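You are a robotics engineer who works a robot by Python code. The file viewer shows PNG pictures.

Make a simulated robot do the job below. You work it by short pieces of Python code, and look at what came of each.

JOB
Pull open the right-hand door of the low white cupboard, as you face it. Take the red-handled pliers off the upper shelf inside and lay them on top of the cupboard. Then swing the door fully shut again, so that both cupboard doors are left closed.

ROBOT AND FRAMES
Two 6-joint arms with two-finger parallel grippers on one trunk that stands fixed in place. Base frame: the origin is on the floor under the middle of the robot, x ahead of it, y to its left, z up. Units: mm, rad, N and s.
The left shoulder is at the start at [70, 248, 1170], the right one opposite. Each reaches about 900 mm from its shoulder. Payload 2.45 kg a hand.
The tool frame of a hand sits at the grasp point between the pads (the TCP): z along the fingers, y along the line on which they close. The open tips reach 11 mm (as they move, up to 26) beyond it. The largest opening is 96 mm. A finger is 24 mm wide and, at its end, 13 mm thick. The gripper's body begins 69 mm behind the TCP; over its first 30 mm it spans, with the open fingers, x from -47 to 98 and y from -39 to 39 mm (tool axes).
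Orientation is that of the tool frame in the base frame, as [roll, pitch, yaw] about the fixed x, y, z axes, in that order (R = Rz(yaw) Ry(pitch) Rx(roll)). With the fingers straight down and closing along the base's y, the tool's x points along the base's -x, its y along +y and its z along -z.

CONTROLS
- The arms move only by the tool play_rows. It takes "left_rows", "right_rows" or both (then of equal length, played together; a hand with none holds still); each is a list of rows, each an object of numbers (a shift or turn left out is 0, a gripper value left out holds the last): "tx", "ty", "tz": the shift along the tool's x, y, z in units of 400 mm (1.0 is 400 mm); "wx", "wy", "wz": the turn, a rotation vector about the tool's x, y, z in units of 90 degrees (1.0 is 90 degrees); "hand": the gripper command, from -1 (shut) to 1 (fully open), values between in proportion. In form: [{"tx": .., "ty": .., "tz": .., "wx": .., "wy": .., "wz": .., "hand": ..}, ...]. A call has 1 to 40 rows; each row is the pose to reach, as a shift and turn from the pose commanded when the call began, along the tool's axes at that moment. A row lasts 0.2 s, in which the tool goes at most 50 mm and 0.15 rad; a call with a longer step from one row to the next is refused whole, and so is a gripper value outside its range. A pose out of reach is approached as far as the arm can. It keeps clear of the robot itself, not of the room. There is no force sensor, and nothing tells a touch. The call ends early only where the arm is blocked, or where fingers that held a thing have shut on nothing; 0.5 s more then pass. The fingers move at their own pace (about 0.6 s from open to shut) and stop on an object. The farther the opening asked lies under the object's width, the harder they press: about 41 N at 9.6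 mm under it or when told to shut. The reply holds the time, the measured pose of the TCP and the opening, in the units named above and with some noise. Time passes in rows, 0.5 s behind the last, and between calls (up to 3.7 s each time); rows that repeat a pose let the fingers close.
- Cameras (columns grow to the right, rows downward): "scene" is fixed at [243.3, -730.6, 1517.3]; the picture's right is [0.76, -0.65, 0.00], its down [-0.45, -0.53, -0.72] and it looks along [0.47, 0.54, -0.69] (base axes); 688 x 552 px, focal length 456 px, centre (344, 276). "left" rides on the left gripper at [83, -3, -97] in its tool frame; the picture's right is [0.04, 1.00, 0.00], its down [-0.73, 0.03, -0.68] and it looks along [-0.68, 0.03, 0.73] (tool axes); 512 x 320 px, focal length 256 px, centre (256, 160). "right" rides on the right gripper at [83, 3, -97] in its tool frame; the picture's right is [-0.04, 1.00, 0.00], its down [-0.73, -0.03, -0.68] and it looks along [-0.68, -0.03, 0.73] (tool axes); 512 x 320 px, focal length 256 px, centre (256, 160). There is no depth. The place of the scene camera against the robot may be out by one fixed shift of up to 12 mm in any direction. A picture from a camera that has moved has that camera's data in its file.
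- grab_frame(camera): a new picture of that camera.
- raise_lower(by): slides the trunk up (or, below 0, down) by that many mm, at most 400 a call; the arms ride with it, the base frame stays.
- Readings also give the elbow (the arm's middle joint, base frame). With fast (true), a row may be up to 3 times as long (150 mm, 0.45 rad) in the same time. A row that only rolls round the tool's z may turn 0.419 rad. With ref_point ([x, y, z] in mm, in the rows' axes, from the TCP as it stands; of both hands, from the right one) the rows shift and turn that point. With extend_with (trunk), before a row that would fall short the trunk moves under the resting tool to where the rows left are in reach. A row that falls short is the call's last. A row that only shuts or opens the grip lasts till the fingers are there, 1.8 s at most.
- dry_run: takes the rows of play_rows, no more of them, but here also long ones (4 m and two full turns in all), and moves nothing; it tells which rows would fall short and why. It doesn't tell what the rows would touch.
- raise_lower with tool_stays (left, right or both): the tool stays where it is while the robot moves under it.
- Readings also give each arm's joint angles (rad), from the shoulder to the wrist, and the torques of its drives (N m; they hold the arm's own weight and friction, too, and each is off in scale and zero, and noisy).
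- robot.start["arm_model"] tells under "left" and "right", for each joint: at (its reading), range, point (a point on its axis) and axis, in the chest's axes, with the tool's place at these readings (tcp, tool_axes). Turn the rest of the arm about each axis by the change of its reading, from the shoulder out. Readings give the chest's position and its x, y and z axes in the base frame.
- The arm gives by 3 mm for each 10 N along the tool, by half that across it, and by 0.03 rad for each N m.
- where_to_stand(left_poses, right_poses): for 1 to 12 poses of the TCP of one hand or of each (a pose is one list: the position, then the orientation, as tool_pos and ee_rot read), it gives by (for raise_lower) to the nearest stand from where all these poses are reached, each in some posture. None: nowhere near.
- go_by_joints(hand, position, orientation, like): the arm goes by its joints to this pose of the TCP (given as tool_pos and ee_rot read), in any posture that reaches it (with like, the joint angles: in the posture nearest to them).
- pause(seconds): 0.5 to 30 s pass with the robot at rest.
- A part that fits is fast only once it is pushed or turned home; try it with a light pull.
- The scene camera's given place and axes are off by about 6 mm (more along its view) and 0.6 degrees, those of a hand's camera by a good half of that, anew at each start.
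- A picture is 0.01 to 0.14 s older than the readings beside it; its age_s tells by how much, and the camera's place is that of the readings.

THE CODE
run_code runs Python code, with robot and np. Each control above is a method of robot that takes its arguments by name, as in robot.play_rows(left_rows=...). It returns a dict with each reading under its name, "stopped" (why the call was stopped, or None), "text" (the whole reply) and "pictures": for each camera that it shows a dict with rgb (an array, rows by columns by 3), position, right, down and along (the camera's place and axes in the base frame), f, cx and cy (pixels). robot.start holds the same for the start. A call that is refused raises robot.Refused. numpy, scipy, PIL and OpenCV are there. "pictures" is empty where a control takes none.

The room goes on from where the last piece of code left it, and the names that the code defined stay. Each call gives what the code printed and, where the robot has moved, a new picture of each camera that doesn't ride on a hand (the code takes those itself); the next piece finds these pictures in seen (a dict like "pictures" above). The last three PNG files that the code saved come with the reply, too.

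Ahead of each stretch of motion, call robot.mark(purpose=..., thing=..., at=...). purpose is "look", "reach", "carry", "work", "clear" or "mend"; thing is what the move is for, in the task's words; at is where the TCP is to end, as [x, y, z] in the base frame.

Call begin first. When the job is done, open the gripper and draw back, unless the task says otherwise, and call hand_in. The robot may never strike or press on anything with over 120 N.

Request:
begin()

```text
The code runs in /workdir/runs/start0.
time_s: 0.0
left_tool_pos: [680.4, 247.2, 1047.6]
left_ee_rot: [3.141, 0.0, -3.14]
left_finger_gap: 96.1
left_joint angles: [2.231, 0.0, 0.0, 1.147, 0.0, -1.08, -0.002]
left_joint torques: [19.27, -0.39, 0.67, -8.19, 0.14, 0.21, -0.1]
left_elbow: [381.4, 249.8, 1374.8]
right_tool_pos: [400.6, -395.4, 1073.3]
right_ee_rot: [-3.14, -0.003, 3.141]
right_finger_gap: 96.2
right_joint angles: [2.971, 0.719, 0.0, 2.185, -0.908, -0.969, 0.478]
right_joint torques: [10.56, -12.4, -0.11, -4.63, 0.04, 0.11, -0.09]
right_elbow: [149.4, -497.1, 1444.1]
trunk travel left (down, up): [-654.0, 186.0]
chest position: [3.3, -2.0, 1169.3]
chest axes: [[1.0, 0.0002, -0.0037], [-0.0002, 1.0, 0.001], [0.0037, -0.001, 1.0]]
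at 0 s; pictures: scene
```

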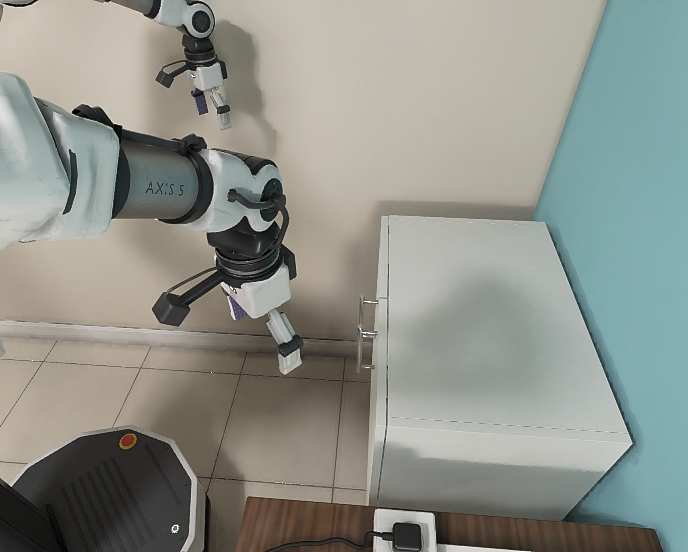

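```python
import json
from PIL import Image
s=robot.start
for k,v in s.items():
    if k not in('pictures',): print(k, v)
def save(p,name,sc=1):
    im=Image.fromarray(np.asarray(p['rgb']).astype(np.uint8))
    if sc!=1: im=im.resize((int(im.width*sc),int(im.height*sc)),Image.LANCZOS)
    im.save(name)
P={}
for c in ['scene','left','right']:
    r=robot.grab_frame(camera=c)
    p=r['pictures'][c]; P[c]=p
    print({k:v for k,v in p.items() if k!='rgb'})
    save(p,c+'0.png',2)
```

```text
stopped None
text time_s: 0.0
left_tool_pos: [680.4, 247.2, 1047.6]
left_ee_rot: [3.141, 0.0, -3.14]
left_finger_gap: 96.1
left_joint angles: [2.231, 0.0, 0.0, 1.147, 0.0, -1.08, -0.002]
left_joint torques: [19.27, -0.39, 0.67, -8.19, 0.14, 0.21, -0.1]
left_elbow: [381.4, 249.8, 1374.8]
right_tool_pos: [400.6, -395.4, 1073.3]
right_ee_rot: [-3.14, -0.003, 3.141]
right_finger_gap: 96.2
right_joint angles: [2.971, 0.719, 0.0, 2.185, -0.908, -0.969, 0.478]
right_joint torques: [10.56, -12.4, -0.11, -4.63, 0.04, 0.11, -0.09]
right_elbow: [149.4, -497.1, 1444.1]
trunk travel left (down, up): [-654.0, 186.0]
chest position: [3.3, -2.0, 1169.3]
chest axes: [[1.0, 0.0002, -0.0037], [-0.0002, 1.0, 0.001], [0.0037, -0.001, 1.0]]
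time_s 0.0
left_tool_pos [680.4, 247.2, 1047.6]
left_ee_rot [3.141, 0.0, -3.14]
left_finger_gap 96.1
left_joint angles [2.231, 0.0, 0.0, 1.147, 0.0, -1.08, -0.002]
left_joint torques [19.27, -0.39, 0.67, -8.19, 0.14, 0.21, -0.1]
left_elbow [381.4, 249.8, 1374.8]
right_tool_pos [400.6, -395.4, 1073.3]
right_ee_rot [-3.14, -0.003, 3.141]
right_finger_gap 96.2
right_joint angles [2.971, 0.719, 0.0, 2.185, -0.908, -0.969, 0.478]
right_joint torques [10.56, -12.4, -0.11, -4.63, 0.04, 0.11, -0.09]
right_elbow [149.4, -497.1, 1444.1]
trunk travel left (down, up) [-654.0, 186.0]
chest position [3.3, -2.0, 1169.3]
chest axes [[1.0, 0.0002, -0.0037], [-0.0002, 1.0, 0.001], [0.0037, -0.001, 1.0]]
arm_model {'left': {'at': [2.23053, 0.00017, 0.0, 1.1472, 0.00087, -1.08036, -0.00105], 'range': [[-1.15192, 2.96706], [-0.40143, 2.56563], [0.0, 0.0], [0.03491, 2.51327], [-2.86234, 2.86234], [-2.00713, 2.00713], [-3.00197, 3.00197]], 'point': [[65.7, 177.1, 0.3], [65.7, 249.4, 0.2], [154.5, 249.5, 69.7], [380.9, 249.7, 207.2], [483.5, 249.7, 188.3], [670.8, 249.6, 89.8], [671.1, 249.5, 34.8]], 'axis': [[0.0, -1.0, 0.001], [-0.6157, 0.0008, 0.7879], [0.0, 0.0, 0.0], [-0.0002, 1.0, -0.0012], [-0.8852, 0.0004, 0.4653], [0.0006, -1.0, 0.0019], [-0.0065, 0.0019, 1.0]], 'slides': [False, False, False, False, False, False, False], 'tcp': [672.1, 249.2, -116.7], 'tool_axes': [[-1.0, 0.0004, -0.0065], [0.0004, 1.0, -0.0019], [0.0065, -0.0019, -1.0]]}, 'right': {'at': [2.97142, 0.7196, 0.0, 2.18498, -0.90775, -0.96936, 0.47857], 'range': [[-1.15192, 2.96706], [-0.40143, 2.56563], [0.0, 0.0], [0.03491, 2.51327], [-2.86234, 2.86234], [-2.00713, 2.00713], [-3.00197, 3.00197]], 'point': [[65.7, -174.7, 0.7], [65.7, -247.0, 0.7], [79.8, -321.2, 84.4], [143.1, -494.4, 274.6], [237.0, -473.3, 234.3], [392.3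, -393.1, 115.1], [392.6, -393.2, 60.1]], 'axis': [[0.0, -1.0, 0.001], [0.9862, -0.0002, -0.1658], [0.0, 0.0, 0.0], [0.1093, 0.7528, 0.6491], [0.7341, 0.3792, -0.5633], [0.461, -0.8874, 0.0033], [0.0043, -0.0015, -1.0]], 'slides': [False, False, False, False, False, False, False], 'tcp': [393.2, -393.4, -91.5], 'tool_axes': [[-1.0, -0.0004, -0.0043], [-0.0004, 1.0, -0.0015], [0.0043, -0.0015, -1.0]]}}
{'position': array([ 243.3, -730.6, 1517.3]), 'right': array([ 0.7572, -0.6532,  0.    ]), 'down': array([-0.4538, -0.5261, -0.7192]), 'along': array([ 0.4698,  0.5446, -0.6948]), 'f': 456.5, 'cx': 344.0, 'cy': 276.0, 'age_s': 0.031}
{'position': array([ 596.9,  243.3, 1144.7]), 'right': array([-0.0401,  0.9992, -0.0014]), 'down': array([0.7347, 0.0304, 0.6777]), 'along': array([ 0.6771,  0.0261, -0.7354]), 'f': 256.5, 'cx': 256.0, 'cy': 160.0, 'age_s': 0.017}
{'position': array([ 320.5, -390.3, 1169.8]), 'right': array([3.990e-02, 9.992e-01, 2.000e-04]), 'down': array([ 0.7344, -0.0295,  0.6781]), 'along': array([ 0.6776, -0.0269, -0.735 ]), 'f': 256.5, 'cx': 256.0, 'cy': 160.0, 'age_s': 0.03}
at 0 s; pictures: scene0.png, left0.png, right0.png
```

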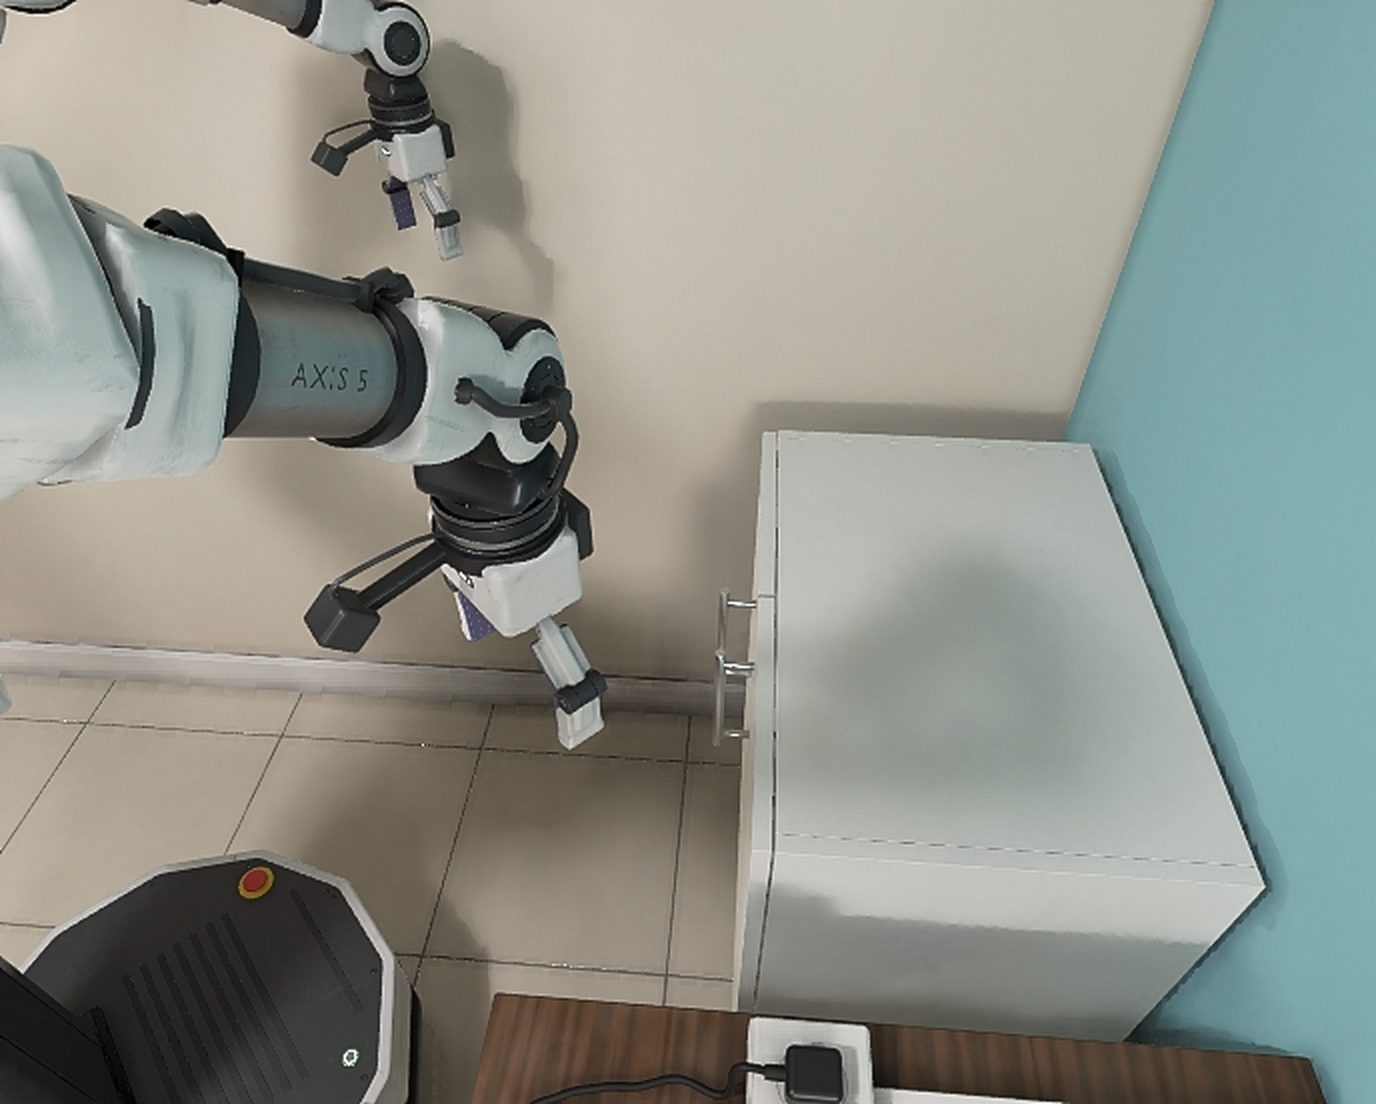

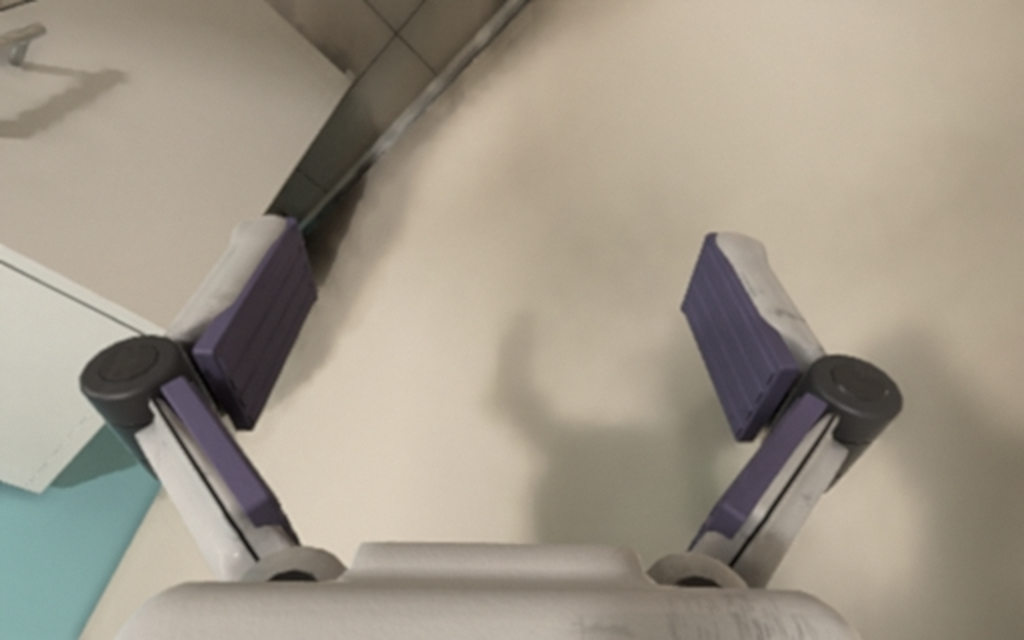

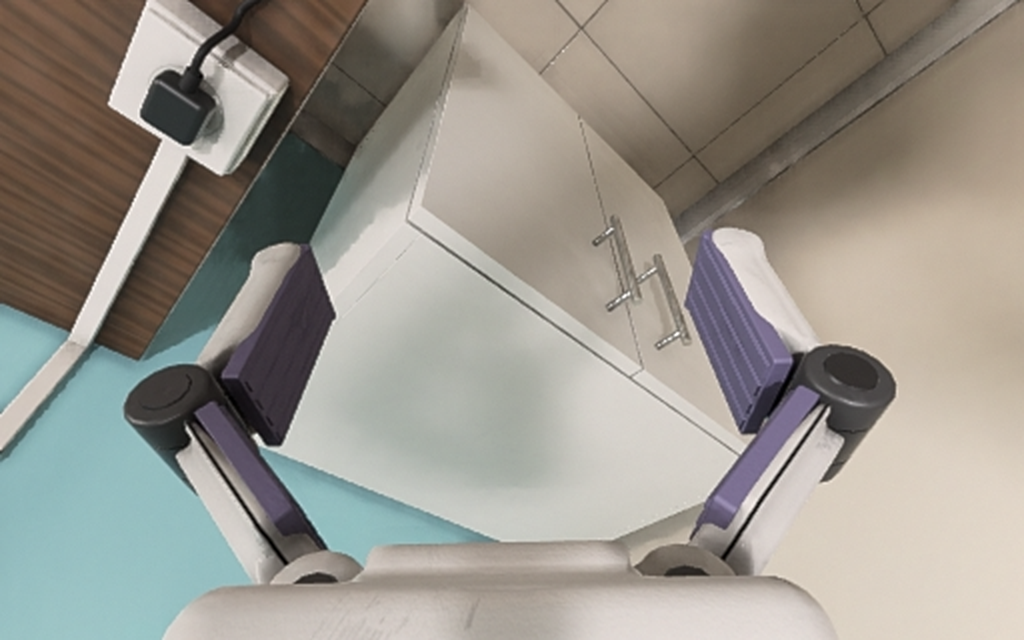

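```python
from PIL import ImageDraw
def crop(p,box,name,sc=6,step=10):
    im=Image.fromarray(np.asarray(p['rgb']).astype(np.uint8)).crop(box)
    im=im.resize((im.width*sc,im.height*sc),Image.BICUBIC)
    d=ImageDraw.Draw(im)
    for x in range((box[0]//step+1)*step,box[2],step):
        X=(x-box[0])*sc; d.line([(X,0),(X,8)],fill=(255,0,0)); d.text((X+2,8),str(x),fill=(255,0,0))
    for y in range((box[1]//step+1)*step,box[3],step):
        Y=(y-box[1])*sc; d.line([(0,Y),(8,Y)],fill=(255,0,0)); d.text((10,Y-4),str(y),fill=(255,0,0))
    im.save(name)
def ray(p,u,v):
    d=p['along']+p['right']*(u-p['cx'])/p['f']+p['down']*(v-p['cy'])/p['f']
    return np.array(p['position'],float), d/np.linalg.norm(d)
def proj(p,X):
    d=np.array(X,float)-p['position']; z=d@p['along']
    return np.array([p['cx']+p['f']*(d@p['right'])/z, p['cy']+p['f']*(d@p['down'])/z])
def tri(*obs):
    A=np.zeros((3,3));b=np.zeros(3);R=[]
    for p,u,v in obs:
        o,d=ray(p,u,v);M=np.eye(3)-np.outer(d,d);A+=M;b+=M@o;R.append((o,M))
    X=np.linalg.solve(A,b)
    return X,[float(np.linalg.norm(M@(X-o))) for o,M in R]
def onz(p,u,v,z):
    o,d=ray(p,u,v);return o+d*(z-o[2])/d[2]
np.set_printoptions(precision=1,suppress=True)
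crop(P['scene'],(330,270,420,450),'a.png',6)
crop(P['right'],(270,80,380,210),'b.png',8)
crop(P['right'],(160,0,300,130),'c.png',8)
```

```text
at 0 s; pictures: a.png, b.png, c.png
```

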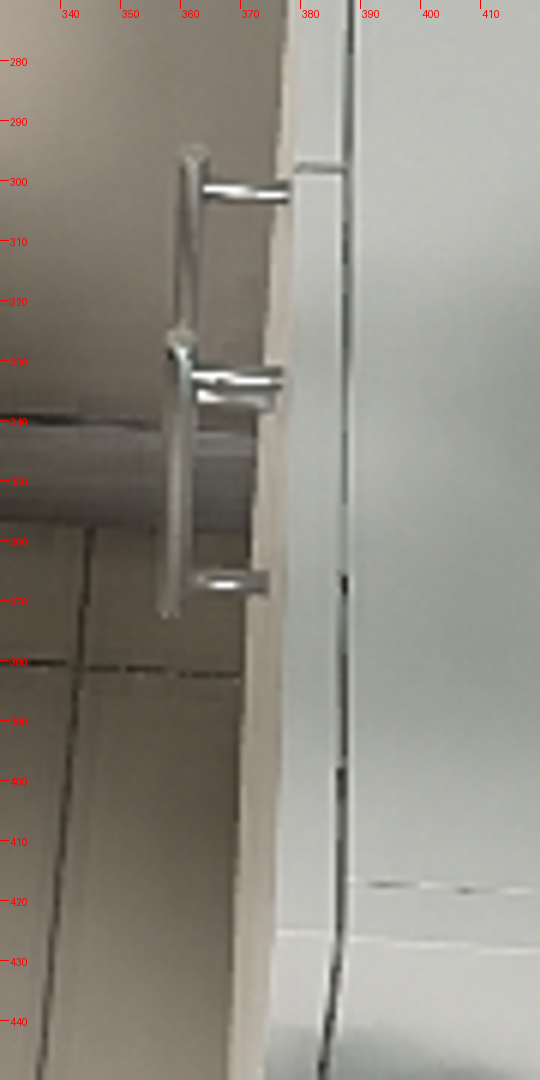

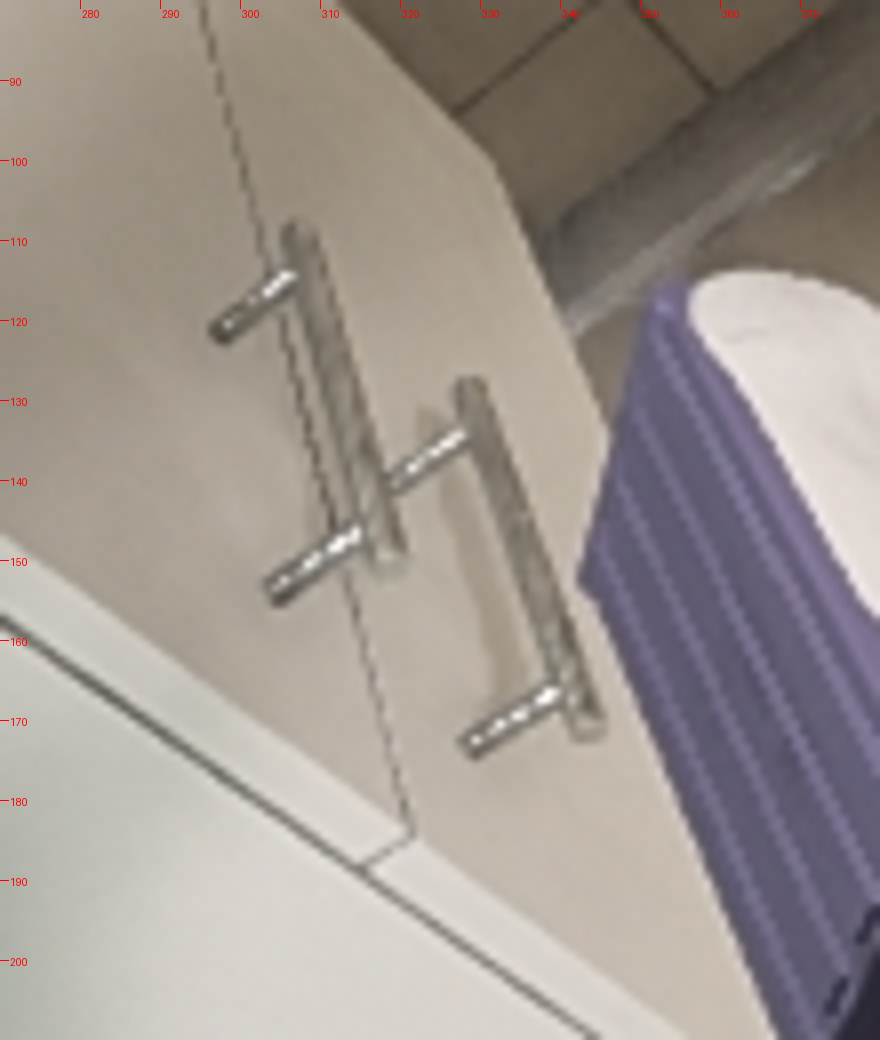

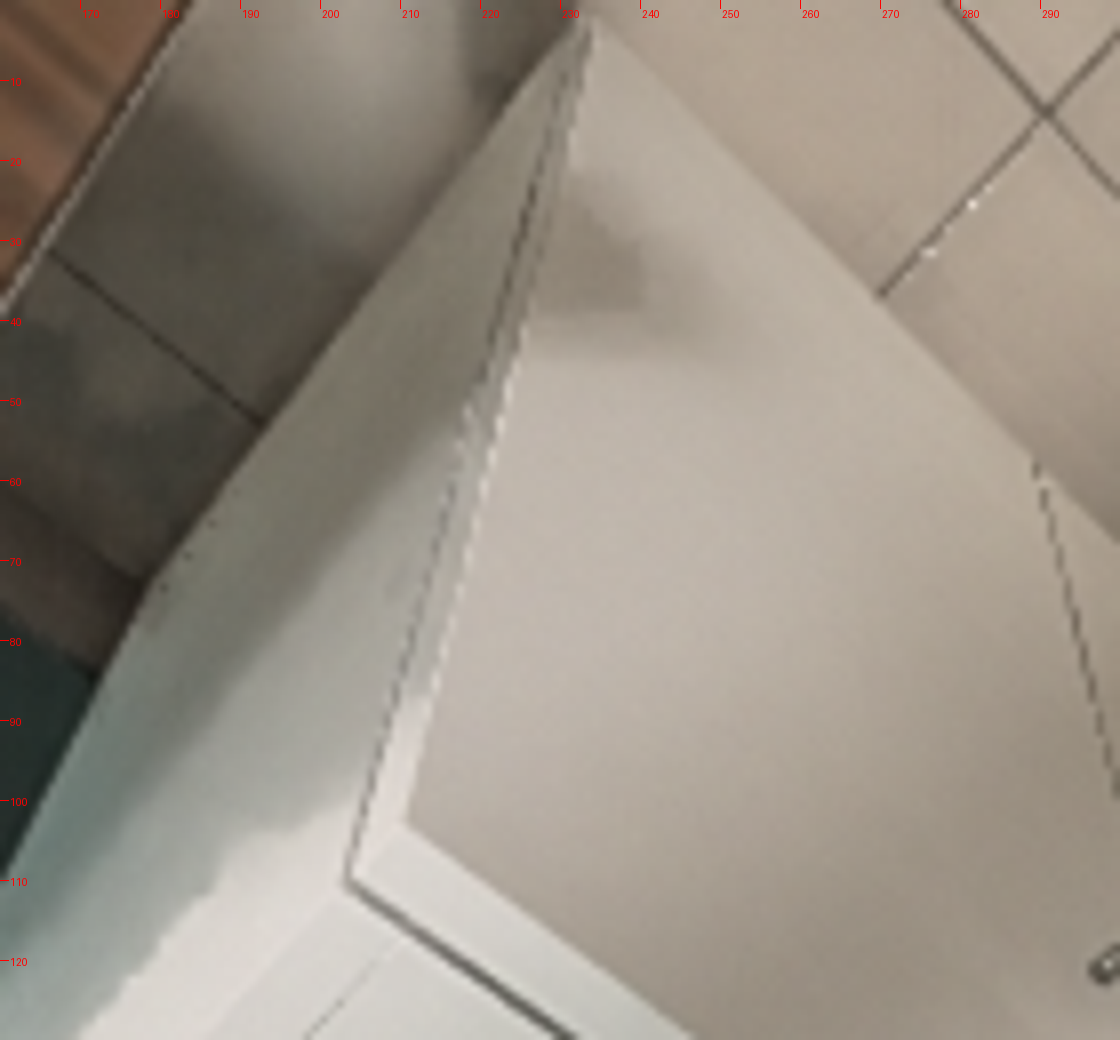

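```python
S,Rr,L=P['scene'],P['right'],P['left']
pts={
'door_top_right_outer':((376,425.2),(210.8,102.8)),
'gap_top_right':((386.8,426),(203.3,110)),
'split_outer':((379,297.7),(321.5,184.3)),
'split_inner':((387.8,298),(314.8,188.6)),
'hR_top':((360,326.5),(318.5,149.8)),
'hR_bot':((358.3,372),(306.8,108.5)),
'hR_post_top_base':((377,333.3),(304,154.3)),
'hR_post_bot_base':((374.5,367.2),(297,121.7)),
'hL_top':((362.5,295.5),(343.5,171)),
'hL_post_top_base':((378.3,302),(328.5,173.4)),
}
T={}
for k,(a,b) in pts.items():
    T[k],e=tri((S,*a),(Rr,*b)); print(k,T[k],np.round(e,1))
crop(L,(0,0,200,260),'a.png',4,20)
crop(S,(370,200,650,460),'b.png',4,20)
crop(Rr,(0,0,260,280),'c.png',4,20)
```

```text
door_top_right_outer [ 537.  -474.6  789.8] [0.7 0.7]
gap_top_right [ 548.6 -488.8  792.9] [0.6 0.6]
split_outer [ 747.2 -263.3  791.9] [0.1 0.1]
split_inner [ 761.3 -276.3  791.6] [0.1 0.1]
hR_top [ 688.  -268.6  744.9] [0.4 0.4]
hR_bot [ 687.1 -269.8  575.3] [0.6 0.6]
hR_post_top_base [ 714.6 -295.8  726.9] [0.6 0.6]
hR_post_bot_base [ 715.  -295.9  596. ] [0.4 0.4]
hL_top [ 756.6 -201.7  743.6] [0.3 0.3]
hL_post_top_base [ 783.  -228.8  724.7] [0.2 0.2]
at 0 s; pictures: a.png, b.png, c.png
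```

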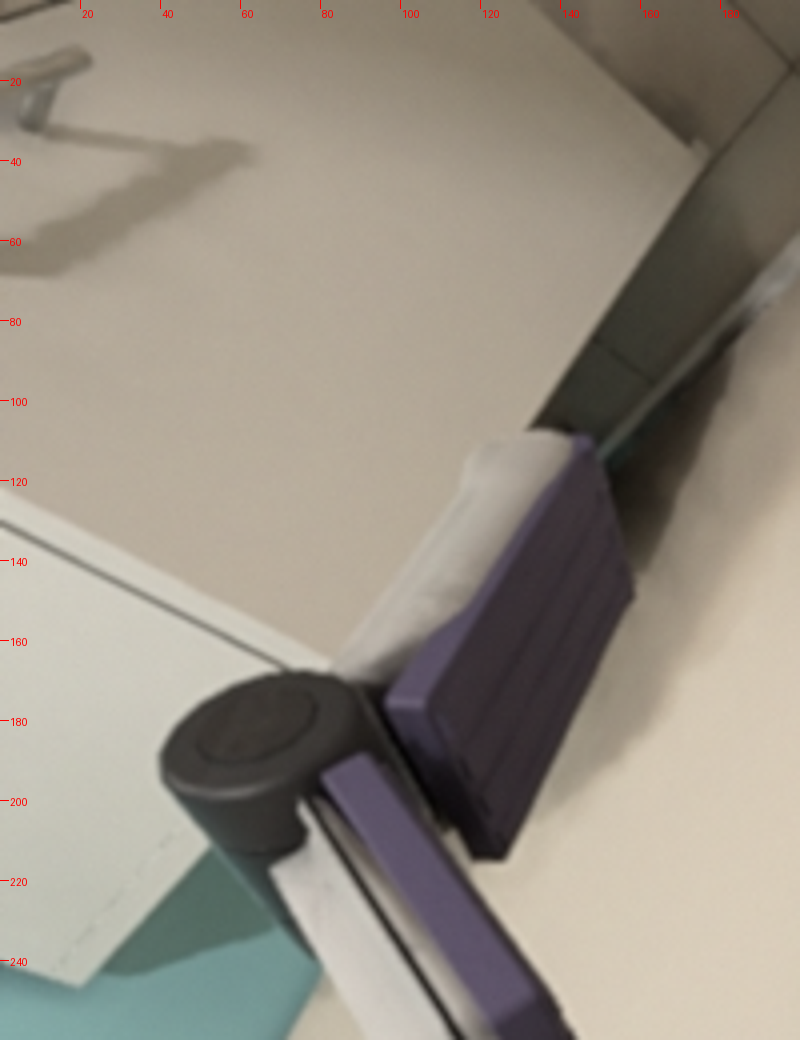

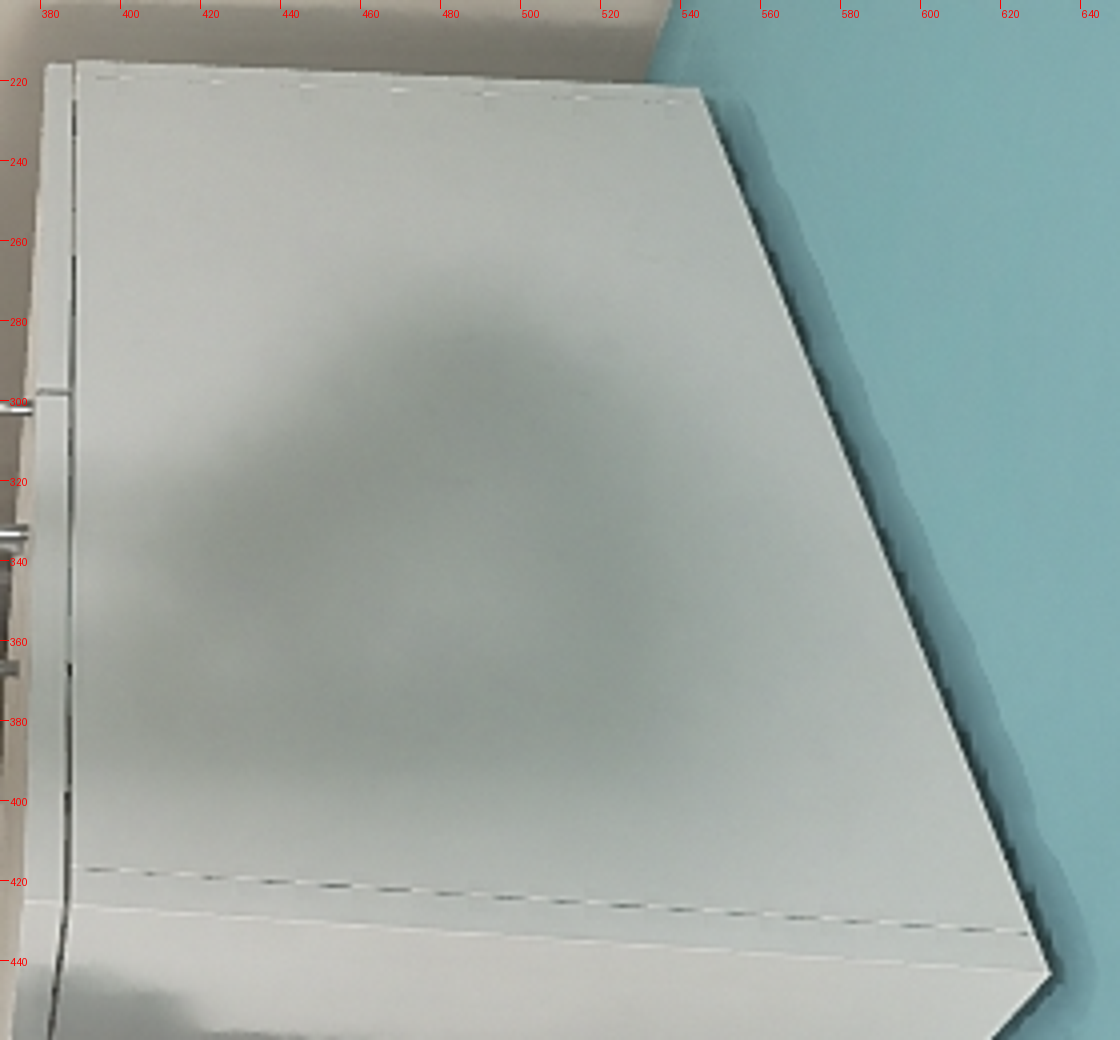

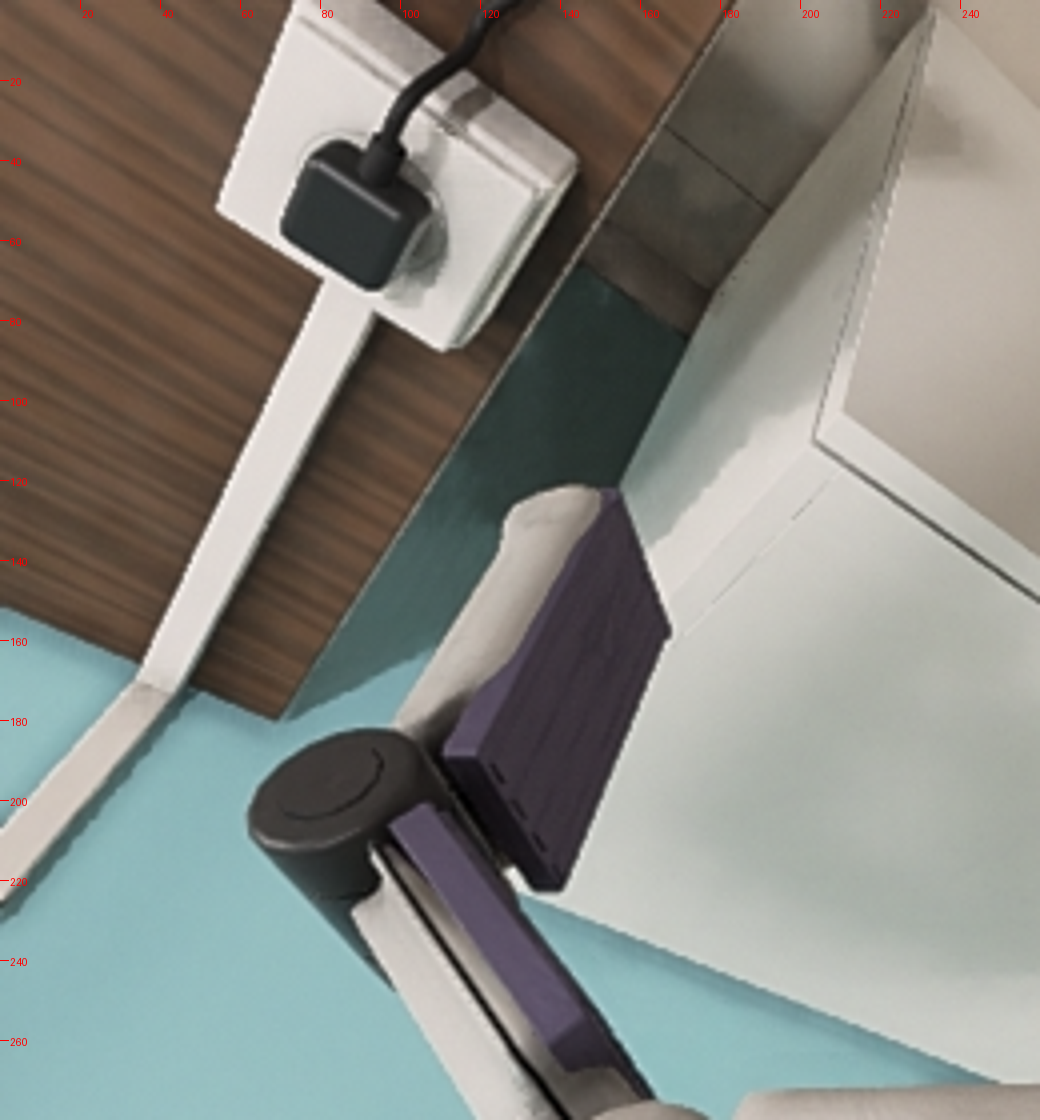

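```python
print('far back corner',tri((S,545,222),(L,20,246.5)))
print('table back corner',tri((S,655.5,529),(Rr,70,179.8)))
print('socket corner',tri((S,375,510),(Rr,135,48)))
print('hL bot', tri((Rr,328.8,127.8),(L,21,14)), tri((Rr,319,141),(L,8,31)))
for nm,uv in dict(doorfar=(381.3,215.8),bodyfar=(389,215.2),backfar=(545,222),backnear=(632.7,443),doornear=(376,425.2),split=(379,297.7)).items(): print(nm,onz(S,*uv,792))
O=np.array([537,-474.6,0]); a=np.arctan2(211.3,210.2); print(np.degrees(a))
U=np.array([np.cos(a),np.sin(a),0]); N=np.array([np.sin(a),-np.cos(a),0]); Z=np.array([0,0,1.])
def cab(X): X=np.array(X,float)-O; return np.array([X@U,X@N,X[2]])
def W(u,n,z): return O+U*u+N*n+Z*z
for k in T: print(k,cab(T[k]))
for nm,uv in dict(doorfar=(381.3,215.8),bodyfar=(389,215.2),backfar=(545,222),backnear=(632.7,443)).items(): print(nm,cab(onz(S,*uv,792)))
X,_=tri((S,655.5,529),(Rr,70,179.8)); print('table',cab(X), cab(onz(S,248,496.5,X[2])), cab(onz(S,236,551,X[2])))
print('wall foot',cab(onz(S,56,340,0)),cab(onz(S,345,357,0)))
print('robot origin',cab([0,0,0]),'Lsh',cab([70,248,1170]),'Rsh',cab([70,-248,1170]))
print('base', [onz(S,*uv,280) for uv in [(130,426),(172,440),(197,478),(195,540)]])
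print('Ltcp',cab(s['left_tool_pos']),'Rtcp',cab(s['right_tool_pos']))
def onplane(p,u,v,P0,n):
    o,d=ray(p,u,v); return o+d*((P0-o)@n)/(d@n)
print('door bottom',cab(onplane(Rr,234,2.5,O,N)),cab(onplane(Rr,289,57.5,O,N)),cab(onplane(Rr,331.5,100,O,N)))
```

```text
far back corner (array([1249.4, -355.8,  801.6]), [0.12713457327171268, 0.12713457327153568])
table back corner (array([ 767.8, -868.1,  736.9]), [0.08306009778065934, 0.08306009778078495])
socket corner (array([ 444.4, -571.5,  784.7]), [2.235236685939417, 2.235236685939557])
hL bot (array([ 743.2, -206.1,  589.4]), [0.3149480588280725, 0.3149480588282297]) (array([ 770.3, -232.8,  610.1]), [1.1804441938197197, 1.180444193819509])
doorfar [958.4 -52.9 792. ]
bodyfar [975.7 -64.3 792. ]
backfar [1262.6 -350.9  792. ]
backnear [ 835.9 -776.8  792. ]
doornear [ 535.5 -475.6  792. ]
split [ 747.  -263.5  792. ]
45.14952601277157
door_top_right_outer [  0.    0.  789.8]
gap_top_right [ -1.9  18.2 792.9]
split_outer [298.   -0.  791.9]
split_inner [298.7  19.1 791.6]
hR_top [252.5 -38.3 744.9]
hR_bot [251.  -38.  575.3]
hR_post_top_base [252.   -0.2 726.9]
hR_post_bot_base [252.2   0.2 596. ]
hL_top [348.3 -36.8 743.6]
hL_post_top_base [347.8   1.1 724.7]
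doorfar [596.2   1.3 792. ]
bodyfar [600.3  21.7 792. ]
backfar [599.5 427.2 792. ]
backnear [ -3.4 425.  792. ]
table [-116.3  441.2  736.9] [-113.3 -205.1  736.9] [-192.7 -205.7  736.9]
wall foot [  708.9 -1311.9     0. ] [ 708.4 -101.6    0. ]
robot origin [ -42.3 -715.4    0. ] Lsh [ 182.9 -840.7 1170. ] Rsh [-168.7 -490.9 1170. ]
base [array([197.8, 170.3, 280. ]), array([271.2,  50.5, 280. ]), array([274. , -92.9, 280. ]), array([ 199. , -225.4,  280. ])]
Ltcp [ 612.9 -407.4 1047.6] Rtcp [ -40.  -152.6 1073.3]
door bottom [-7.3 -0.  79.6] [292.8   0.   76.7] [593.2   0.   73.7]
at 0 s; pictures: none, as the robot has not moved
```

```python
from scipy.spatial.transform import Rotation as Ro, Slerp
from scipy.optimize import least_squares
AM=s['arm_model']['right']
q0=np.array(AM['at']); RG=np.array(AM['range']); PT=np.array(AM['point']); AX=np.array(AM['axis'])
TCP0=np.array(AM['tcp']); TA0=np.array(AM['tool_axes']).T
IDX=[0,1,3,4,5,6]
CH0=np.array(s['chest position']); CA0=np.array(s['chest axes']).T
def rod(ax,t):
    ax=ax/np.linalg.norm(ax);K=np.array([[0,-ax[2],ax[1]],[ax[2],0,-ax[0]],[-ax[1],ax[0],0]])
    return np.eye(3)+np.sin(t)*K+(1-np.cos(t))*K@K
def fk(q,cz=1169.3):
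    R=CA0.copy(); t=np.array([CH0[0],CH0[1],cz]); pts=[]
    for i in range(7):
        pts.append(R@PT[i]+t)
        if i==2: continue
        Ri=rod(AX[i],q[i]-q0[i]); t=t+R@(PT[i]-Ri@PT[i]); R=R@Ri
    return R@TCP0+t,R@TA0,np.array(pts)
def ik(p,R,qi,cz):
    def full(x): q=np.zeros(7);q[IDX]=x;return q
    def f(x):
        a,b,_=fk(full(x),cz); return np.r_[a-p,200*Ro.from_matrix(b@R.T).as_rotvec()]
    r=least_squares(f,np.clip(qi[IDX],RG[IDX,0]+1e-4,RG[IDX,1]-1e-4),bounds=(RG[IDX,0],RG[IDX,1]),max_nfev=60)
    return full(r.x),np.linalg.norm(r.fun)
def allik(p,R,cz,n=24):
    rng=np.random.default_rng(0);out=[]
    for _ in range(n):
        q,e=ik(p,R,rng.uniform(RG[:,0],RG[:,1]),cz)
        if e<0.5 and not any(np.abs(q-o).max()<0.05 for o in out): out.append(q)
    return out
def ori(yaw,pitch,roll=0):
    # yaw: from +n toward +u (deg); pitch: down (deg); roll 0: camera on top
    y,p=np.radians([yaw,pitch]); h=N*np.cos(y)+U*np.sin(y)
    z=h*np.cos(p)-Z*np.sin(p); x=h*np.sin(p)+Z*np.cos(p)
    return np.c_[x,np.cross(z,x),z]@rod(Z,np.radians(roll))
print(fk(q0)[0],fk(q0)[2])
np.set_printoptions(precision=2,suppress=True,linewidth=160)
for cz in (1169,1050,950,850):
  print('cz',cz)
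  for nm,p,R in [('h0',W(252,-42,670),ori(20,15)),('h90',W(-40,-252,670),ori(62,15)),('in',W(150,120,560),ori(15,35))]:
    for q in allik(p,R,cz,16):
        pts=fk(q,cz)[2]; print(' ',nm,q,'el',cab(pts[3]).round(),'wr',cab(pts[5]).round())
```

```text
[ 396.2 -395.2 1076. ] [[  69.  -176.7 1169.6]
 [  69.1 -249.  1169.5]
 [  83.5 -323.3 1253.1]
 [ 147.5 -496.6 1442.9]
 [ 241.3 -475.5 1402.2]
 [ 396.1 -395.1 1282.6]
 [ 396.2 -395.2 1227.6]]
cz 1169
  h0 [ 1.25 -0.12  0.    1.05  0.59  1.16  2.99] el [ 104. -279. 1022.] wr [ 184. -230.  723.]
  h0 [ 1.25 -0.12  0.    1.05 -2.55 -1.16 -0.15] el [ 104. -278. 1022.] wr [ 184. -230.  723.]
cz 1050
  h0 [ 1.6  -0.15  0.    1.49 -2.54 -1.22 -0.06] el [ 133. -268. 1030.] wr [ 184. -230.  723.]
  h90 [ 1.29  0.71  0.    2.24 -1.1   1.92  2.48] el [-155. -130.  942.] wr [-216. -346.  723.]
  h90 [ 2.27  2.43  0.    2.24  1.76 -0.14 -1.27] el [-483. -459.  842.] wr [-216. -346.  723.]
  h90 [ 1.29  0.71  0.    2.24  2.04 -1.92 -0.67] el [-156. -130.  942.] wr [-216. -346.  723.]
  h90 [ 2.27  2.43  0.    2.24 -1.38  0.14  1.87] el [-483. -459.  842.] wr [-216. -346.  723.]
  in [1.36 0.2  0.   0.92 0.49 0.53 2.94] el [  25. -186.  945.] wr [106. -44. 678.]
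  in [ 1.37  0.2   0.    0.92 -2.66 -0.53 -0.2 ] el [  25. -186.  945.] wr [106. -43. 678.]
cz 950
  h0 [ 1.87 -0.19  0.    1.73 -2.51 -1.17 -0.03] el [ 135. -283. 1028.] wr [ 184. -230.  723.]
  in [1.66 0.24 0.   1.27 0.44 0.59 2.91] el [  24. -168.  953.] wr [106. -44. 678.]
  in [ 1.66  0.24  0.    1.27 -2.7  -0.59 -0.23] el [  24. -168.  954.] wr [106. -43. 678.]
cz 850
  h0 [ 2.13 -0.22  0.    1.88 -2.49 -1.05 -0.05] el [ 119. -315. 1017.] wr [ 184. -230.  723.]
  in [1.92 0.28 0.   1.47 0.5  0.58 2.78] el [   4. -170.  945.] wr [106. -44. 678.]
  in [ 1.92  0.28  0.    1.47 -2.64 -0.58 -0.36] el [   4. -170.  946.] wr [106. -43. 678.]
at 0 s; pictures: none, as the robot has not moved
```

```python
HB=np.array([252.,-38.]); HG=np.array([3.,9.])
def hpos(th,z,hb=None,hg=None):
    hb=HB if hb is None else hb; hg=HG if hg is None else hg
    t=np.radians(th); d=hb-hg
    return W(hg[0]+d[0]*np.cos(t)+d[1]*np.sin(t), hg[1]-d[0]*np.sin(t)+d[1]*np.cos(t), z)
print(cab(hpos(90,680)))
for cz in (1169,1090):
 for pitch in (10,25,40):
  for y0,y1 in ((0,90),(15,75),(25,65)):
    q=np.array([1.3,-0.1,0,1.1,0.6,1.1,0]);Q=[];E=0
    for th in np.linspace(0,90,7):
        q,e=ik(hpos(th,680),ori(y0+(y1-y0)*th/90,pitch,180),q,cz);Q.append(q);E=max(E,e)
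    Q=np.array(Q)
    print(cz,pitch,y0,y1,'err %.1f'%E,Q[0][IDX],Q[3][IDX],Q[-1][IDX])
```

```text
[ -44. -240.  680.]
1169 10 0 90 err 0.0 [ 1.13 -0.2   0.69  1.05  1.23 -0.43] [ 1.21 -0.05  1.68  0.05  1.87  0.  ] [ 1.08  0.63  1.61 -1.42  1.75 -0.38]
1169 10 15 75 err 3.2 [ 1.21 -0.14  0.96  0.7   1.23 -0.2 ] [ 1.21 -0.05  1.68  0.05  1.87  0.  ] [ 1.03  0.55  1.71 -1.13  1.92 -0.4 ]
1169 10 25 65 err 15.7 [ 1.24 -0.09  1.06  0.45  1.25 -0.11] [ 1.21 -0.05  1.68  0.05  1.87  0.  ] [ 1.03  0.5   1.78 -0.94  2.01 -0.37]
1169 25 0 90 err 0.0 [ 1.31 -0.19  0.95  1.16  0.99 -0.4 ] [ 1.35 -0.06  1.84  0.05  1.62  0.01] [ 1.26  0.72  1.8  -1.39  1.4  -0.46]
1169 25 15 75 err 0.0 [ 1.37 -0.14  1.14  0.75  0.98 -0.19] [ 1.35 -0.06  1.84  0.05  1.62  0.01] [ 1.2   0.64  1.9  -1.1   1.61 -0.48]
1169 25 25 65 err 0.0 [ 1.38 -0.08  1.22  0.48  0.99 -0.1 ] [ 1.35 -0.06  1.84  0.05  1.62  0.01] [ 1.16  0.55  1.95 -0.9   1.77 -0.44]
1169 40 0 90 err 0.0 [ 1.44 -0.16  1.05  1.3   0.72 -0.5 ] [ 1.49 -0.06  1.92  0.05  1.3   0.02] [ 1.43  0.77  1.96 -1.25  1.06 -0.57]
1169 40 15 75 err 0.0 [ 1.48 -0.11  1.21  0.83  0.68 -0.27] [ 1.49 -0.06  1.92  0.05  1.3   0.02] [ 1.36  0.69  2.05 -0.97  1.29 -0.57]
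1169 40 25 65 err 0.0 [ 1.49 -0.07  1.27  0.52  0.68 -0.15] [ 1.49 -0.06  1.92  0.05  1.3   0.02] [ 1.32  0.61  2.09 -0.79  1.46 -0.5 ]
1090 10 0 90 err 6.3 [ 1.42 -0.23  1.11  1.07  1.27 -0.29] [ 1.4  -0.06  1.96  0.07  1.96  0.02] [ 1.34  0.85  1.88 -1.61  1.55 -0.47]
1090 10 15 75 err 15.3 [ 1.46 -0.17  1.3   0.71  1.29 -0.12] [ 1.4  -0.06  1.96  0.07  1.96  0.02] [ 1.26  0.75  1.99 -1.34  1.78 -0.57]
1090 10 25 65 err 20.4 [ 1.47 -0.11  1.38  0.46  1.32 -0.05] [ 1.4  -0.06  1.96  0.07  1.96  0.02] [ 1.2   0.65  2.05 -1.13  1.98 -0.57]
1090 25 0 90 err 0.0 [ 1.56 -0.22  1.25  1.16  0.99 -0.31] [ 1.55 -0.07  2.08  0.07  1.67  0.04] [ 1.56  1.01  2.05 -1.56  1.09 -0.54]
1090 25 15 75 err 0.0 [ 1.59 -0.16  1.42  0.75  1.   -0.13] [ 1.55 -0.07  2.08  0.07  1.67  0.04] [ 1.45  0.9   2.15 -1.25  1.38 -0.65]
1090 25 25 65 err 0.0 [ 1.61 -0.1   1.49  0.47  1.02 -0.06] [ 1.55 -0.07  2.08  0.07  1.67  0.04] [ 1.38  0.79  2.21 -1.06  1.63 -0.64]
1090 40 0 90 err 0.0 [ 1.66 -0.19  1.3   1.29  0.7  -0.45] [ 1.7  -0.08  2.14  0.05  1.31  0.04] [ 1.77  1.12  2.19 -1.3   0.67 -0.75]
1090 40 15 75 err 0.0 [ 1.7  -0.13  1.44  0.82  0.67 -0.23] [ 1.7  -0.08  2.14  0.05  1.31  0.04] [ 1.66  1.01  2.28 -1.01  1.01 -0.81]
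1090 40 25 65 err 0.0 [ 1.71 -0.08  1.5   0.51  0.68 -0.12] [ 1.7  -0.08  2.14  0.05  1.31  0.04] [ 1.58  0.88  2.33 -0.85  1.27 -0.75]
at 0 s; pictures: none, as the robot has not moved
```

```python
Rt=Ro.from_euler('xyz',s['right_ee_rot']).as_matrix(); pt=np.array(s['right_tool_pos'])
for uv in [(304,245),(335,316),(283,443),(238,376)]:
    X=onplane(Rr,uv[0]/2,uv[1]/2,pt+Rt[:,1]*-48,Rt[:,1]); print('pad',Rt.T@(X-pt))
for uv in [(703,236),(685,305),(742,432),(778,362)]:
    X=onplane(Rr,uv[0]/2,uv[1]/2,pt+Rt[:,1]*48,Rt[:,1]); print('pad',Rt.T@(X-pt))
def track(keys,q,cz,n=6,show=True):
    out=[]
    for (nm0,p0,R0),(nm,p1,R1) in zip(keys[:-1],keys[1:]):
        sl=Slerp([0,1],Ro.from_matrix([R0,R1]));E=0;m6=9
        for t in np.linspace(0,1,n+1)[1:]:
            q,e=ik(p0+(p1-p0)*t,sl(t).as_matrix(),q,cz);E=max(E,e);m6=min(m6,abs(q[5]));out.append(q)
        pts=fk(q,cz)[2]
        if show: print('%-7s err %.1f min|q6| %.2f'%(nm,E,m6),q[IDX],'el',cab(pts[3]).round(),'wr',cab(pts[5]).round())
    return out
keys=[('s',pt,Rt),('pre',hpos(0,830),ori(0,90,180)),('h0',hpos(0,735),ori(0,90,180))]+[('h%d'%t,hpos(t,735),ori(t,90,180)) for t in (30,60,90)]
keys+=[('up',hpos(90,840),ori(90,90,180)),('mid',W(130,-170,830),ori(-20,70,0)),('look',W(160,-50,660),ori(10,25)),('in',W(150,130,570),ori(5,30)),('out',W(160,-130,620),ori(5,30)),('up',W(160,-130,860),ori(5,30)),('top',W(170,150,815),ori(5,30))]
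for cz in (1169,1080):
    print(cz); track(keys,q0,cz)
```

```text
pad [ 11.26 -48.     7.18]
pad [-14.08 -48.     9.42]
pad [-12.22 -48.   -33.18]
pad [ 10.89 -48.   -34.2 ]
pad [ 9.97 48.    7.14]
pad [-12.24  48.     7.48]
pad [ -8.42  48.   -35.81]
pad [ 13.57  48.   -36.82]
1169
pre     err 0.0 min|q6| 0.58 [ 1.81  0.04  1.   -0.01 -0.81  0.76] el [  83. -218. 1229.] wr [ 252.  -38. 1037.]
h0      err 0.0 min|q6| 0.79 [ 1.57  0.03  0.78  0.   -0.79  0.75] el [  86. -216. 1138.] wr [252. -38. 942.]
h30     err 0.0 min|q6| 0.31 [ 1.81 -0.05  1.51  0.04 -0.31  0.27] el [ 106. -242. 1229.] wr [ 195. -156.  942.]
h60     err 0.0 min|q6| 0.03 [ 1.88  0.01  1.98  0.02  0.1  -0.29] el [  87. -229. 1254.] wr [  87. -230.  942.]
h90     err 0.0 min|q6| 0.16 [ 1.87  0.43  2.23  0.31  0.41 -1.49] el [ -45. -142. 1239.] wr [ -44. -240.  942.]
up      err 0.0 min|q6| 0.41 [ 2.23  0.57  2.42  0.91  0.43 -2.12] el [-123. -157. 1338.] wr [ -44. -240. 1047.]
mid     err 15.7 min|q6| 0.22 [ 2.1  -0.17  2.03  1.14  0.26 -3.  ] el [ 113. -299. 1328.] wr [ 137. -247. 1021.]
look    err 23.3 min|q6| 0.40 [ 1.37 -0.04  1.41  0.57  1.17 -3.  ] el [  95. -245. 1063.] wr [ 109. -235.  750.]
in      err 61.4 min|q6| 0.41 [ 0.98  0.21  0.41  0.34  0.41 -3.  ] el [ -23. -230.  940.] wr [ 66. -51. 700.]
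out     err 51.2 min|q6| 0.60 [ 1.3  -0.19  1.42  0.8   1.15 -3.  ] el [ 124. -294. 1040.] wr [ 129. -309.  727.]
up      err 10.1 min|q6| 0.99 [ 1.96 -0.36  2.03  0.93  0.99 -2.96] el [ 162. -346. 1273.] wr [ 144. -308.  963.]
top     err 57.7 min|q6| 0.64 [ 1.67  0.28  1.22  0.23  0.64 -3.  ] el [  12. -161. 1174.] wr [ 97. -22. 907.]
1080
pre     err 0.0 min|q6| 0.77 [ 1.99  0.04  1.09 -0.02 -0.9   0.76] el [  71. -229. 1205.] wr [ 252.  -38. 1037.]
h0      err 0.0 min|q6| 0.81 [ 1.8   0.04  0.99 -0.01 -0.81  0.76] el [  83. -217. 1135.] wr [252. -38. 942.]
h30     err 0.0 min|q6| 0.38 [ 2.03 -0.06  1.65  0.07 -0.38  0.25] el [  93. -259. 1219.] wr [ 195. -156.  942.]
h60     err 0.0 min|q6| 0.00 [ 2.13  0.01  2.13 -1.75 -0.    1.48] el [  64. -251. 1253.] wr [  87. -230.  942.]
h90     err 0.0 min|q6| 0.06 [ 2.17  0.55  2.4  -2.34 -0.42  1.13] el [-110. -152. 1234.] wr [ -44. -240.  942.]
up      err 0.0 min|q6| 0.43 [ 2.57  0.65  2.5  -1.63 -0.53  0.46] el [-197. -198. 1316.] wr [ -44. -240. 1047.]
mid     err 0.0 min|q6| 0.25 [ 2.33 -0.19  2.04 -0.85 -0.27 -1.04] el [  85. -337. 1312.] wr [ 154. -236. 1024.]
look    err 0.0 min|q6| 0.31 [ 1.6  -0.08  1.65 -2.47 -1.17  0.03] el [ 116. -246. 1060.] wr [ 127. -234.  747.]
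in      err 0.0 min|q6| 0.57 [ 1.19  0.15  0.61 -2.21 -0.57 -0.49] el [  26. -215.  915.] wr [134. -48. 673.]
out     err 0.0 min|q6| 0.73 [ 1.53 -0.25  1.67 -2.25 -1.14  0.11] el [ 152. -300. 1036.] wr [ 144. -308.  723.]
up      err 4.3 min|q6| 0.83 [ 2.22 -0.4   2.17 -2.22 -0.83  0.16] el [ 141. -386. 1266.] wr [ 141. -304.  964.]
top     err 0.0 min|q6| 0.62 [ 1.87  0.2   1.29 -2.26 -0.62 -0.56] el [  32. -183. 1161.] wr [154. -28. 918.]
at 0 s; pictures: none, as the robot has not moved
```

```python
for pitch in (55,60):
    R0=ori(0,pitch,180); pre=hpos(0,724)-R0[:,2]*80
    qp,e=ik(pre,R0,np.array([1.6,-0.1,0,1.1,1.6,0.5,-0.9]),1169.3); print(pitch,qp,e)
    keys=[('pre',pre,R0),('h0',hpos(0,724),R0)]+[('h%d'%t,hpos(t,724),ori(t,pitch,180)) for t in (15,30,45,60,75,90)]
    keys+=[('up',hpos(90,840)-U*20,ori(80,pitch,180)),('mid',W(140,-130,830),ori(10,55,180))]
    track(keys,qp,1169.3)
for t in np.linspace(0,1,11):
    p,R,pts=fk(q0+(qp-q0)*t); print(round(t,1),cab(p).round(),'tip',cab(p+R@[0,60,15]).round(),cab(p+R@[0,-60,15]).round(),'cam',cab(p+R@[95,0,-100]).round())
```

```text
55 [ 1.84 -0.22  0.    1.47  1.6   0.45 -0.68] 2.686819246111477e-13
h0      err 0.0 min|q6| 0.45 [ 1.63 -0.12  1.19  1.64  0.46 -0.84] el [ 126. -258. 1161.] wr [ 252. -156.  893.]
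h15     err 0.0 min|q6| 0.43 [ 1.72 -0.16  1.54  0.87  0.47 -0.21] el [ 136. -271. 1194.] wr [ 201. -215.  893.]
h30     err 0.0 min|q6| 0.49 [ 1.75 -0.16  1.82  0.35  0.67  0.09] el [ 134. -271. 1206.] wr [ 136. -259.  893.]
h45     err 0.0 min|q6| 0.71 [ 1.73 -0.07  2.04  0.04  0.92  0.04] el [ 113. -244. 1199.] wr [  62. -284.  893.]
h60     err 0.0 min|q6| 0.96 [ 1.68  0.15  2.19 -0.25  1.09 -0.24] el [  54. -187. 1181.] wr [ -16. -289.  893.]
h75     err 0.0 min|q6| 1.01 [ 1.66  0.49  2.24 -0.56  1.01 -0.62] el [ -61. -130. 1169.] wr [ -92. -274.  893.]
h90     err 0.0 min|q6| 0.65 [ 1.73  0.9   2.19 -0.88  0.65 -0.93] el [-211. -116. 1176.] wr [-162. -240.  893.]
up      err 27.0 min|q6| 0.43 [ 2.37  1.57  2.51  0.47  0.71 -2.38] el [-421. -210. 1148.] wr [-150. -269. 1003.]
mid     err 134.1 min|q6| 0.91 [ 2.97  2.57  2.31  0.32  1.25 -2.28] el [-332. -364.  854.] wr [ -67. -241.  964.]
60 [ 1.86 -0.18  0.    1.44  1.82  0.39 -0.94] 5.713891354008551e-12
h0      err 0.0 min|q6| 0.39 [ 1.64 -0.1   1.16  1.87  0.41 -1.09] el [ 121. -251. 1165.] wr [ 252. -141.  903.]
h15     err 0.0 min|q6| 0.34 [ 1.74 -0.14  1.51  0.98  0.35 -0.34] el [ 130. -265. 1200.] wr [ 205. -201.  903.]
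h30     err 0.0 min|q6| 0.37 [ 1.78 -0.15  1.8   0.34  0.53  0.07] el [ 130. -267. 1215.] wr [ 144. -246.  903.]
h45     err 0.0 min|q6| 0.58 [ 1.77 -0.07  2.02  0.03  0.78  0.04] el [ 112. -244. 1212.] wr [  73. -273.  903.]
h60     err 0.0 min|q6| 0.81 [ 1.73  0.13  2.18 -0.21  0.95 -0.23] el [  59. -192. 1196.] wr [  -3. -282.  903.]
h75     err 0.0 min|q6| 0.92 [ 1.7   0.45  2.25 -0.47  0.92 -0.62] el [ -48. -135. 1183.] wr [ -78. -270.  903.]
h90     err 0.0 min|q6| 0.61 [ 1.76  0.85  2.22 -0.71  0.61 -1.02] el [-195. -115. 1186.] wr [-147. -240.  903.]
up      err 19.4 min|q6| 0.48 [ 2.44  1.57  2.51  0.66  0.78 -2.51] el [-420. -209. 1150.] wr [-142. -261. 1015.]
mid     err 134.1 min|q6| 1.12 [ 2.97  2.57  2.31  0.32  1.25 -2.28] el [-332. -364.  854.] wr [ -67. -241.  964.]
0.0 [ -43. -156. 1076.] tip [  -0. -198. 1061.] [ -86. -113. 1061.] cam [-110. -223. 1176.]
0.1 [   1. -160. 1066.] tip [  47. -201. 1060.] [ -42. -123. 1043.] cam [ -72. -220. 1166.]
0.2 [  50. -152. 1056.] tip [ 100. -190. 1057.] [   7. -120. 1025.] cam [ -29. -214. 1151.]
0.3 [ 100. -134. 1041.] tip [ 153. -166. 1047.] [  58. -105. 1007.] cam [  19. -203. 1128.]
0.4 [ 147. -108. 1022.] tip [ 202. -136. 1030.] [104. -82. 986.] cam [  67. -190. 1099.]
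0.5 [186. -81. 997.] tip [ 244. -103. 1006.] [142. -56. 961.] cam [ 113. -176. 1064.]
0.6 [218. -56. 966.] tip [277. -72. 973.] [171. -33. 932.] cam [ 155. -165. 1023.]
0.7 [240. -39. 930.] tip [300. -50. 934.] [190. -19. 899.] cam [ 190. -159.  978.]
0.8 [252. -35. 889.] tip [314. -40. 889.] [199. -18. 863.] cam [ 219. -162.  930.]
0.9 [256. -47. 843.] tip [318. -45. 837.] [199. -34. 823.] cam [ 239. -179.  881.]
1.0 [252. -78. 793.] tip [312. -70. 780.] [192. -70. 780.] cam [ 252. -210.  832.]
at 0 s; pictures: none, as the robot has not moved
```

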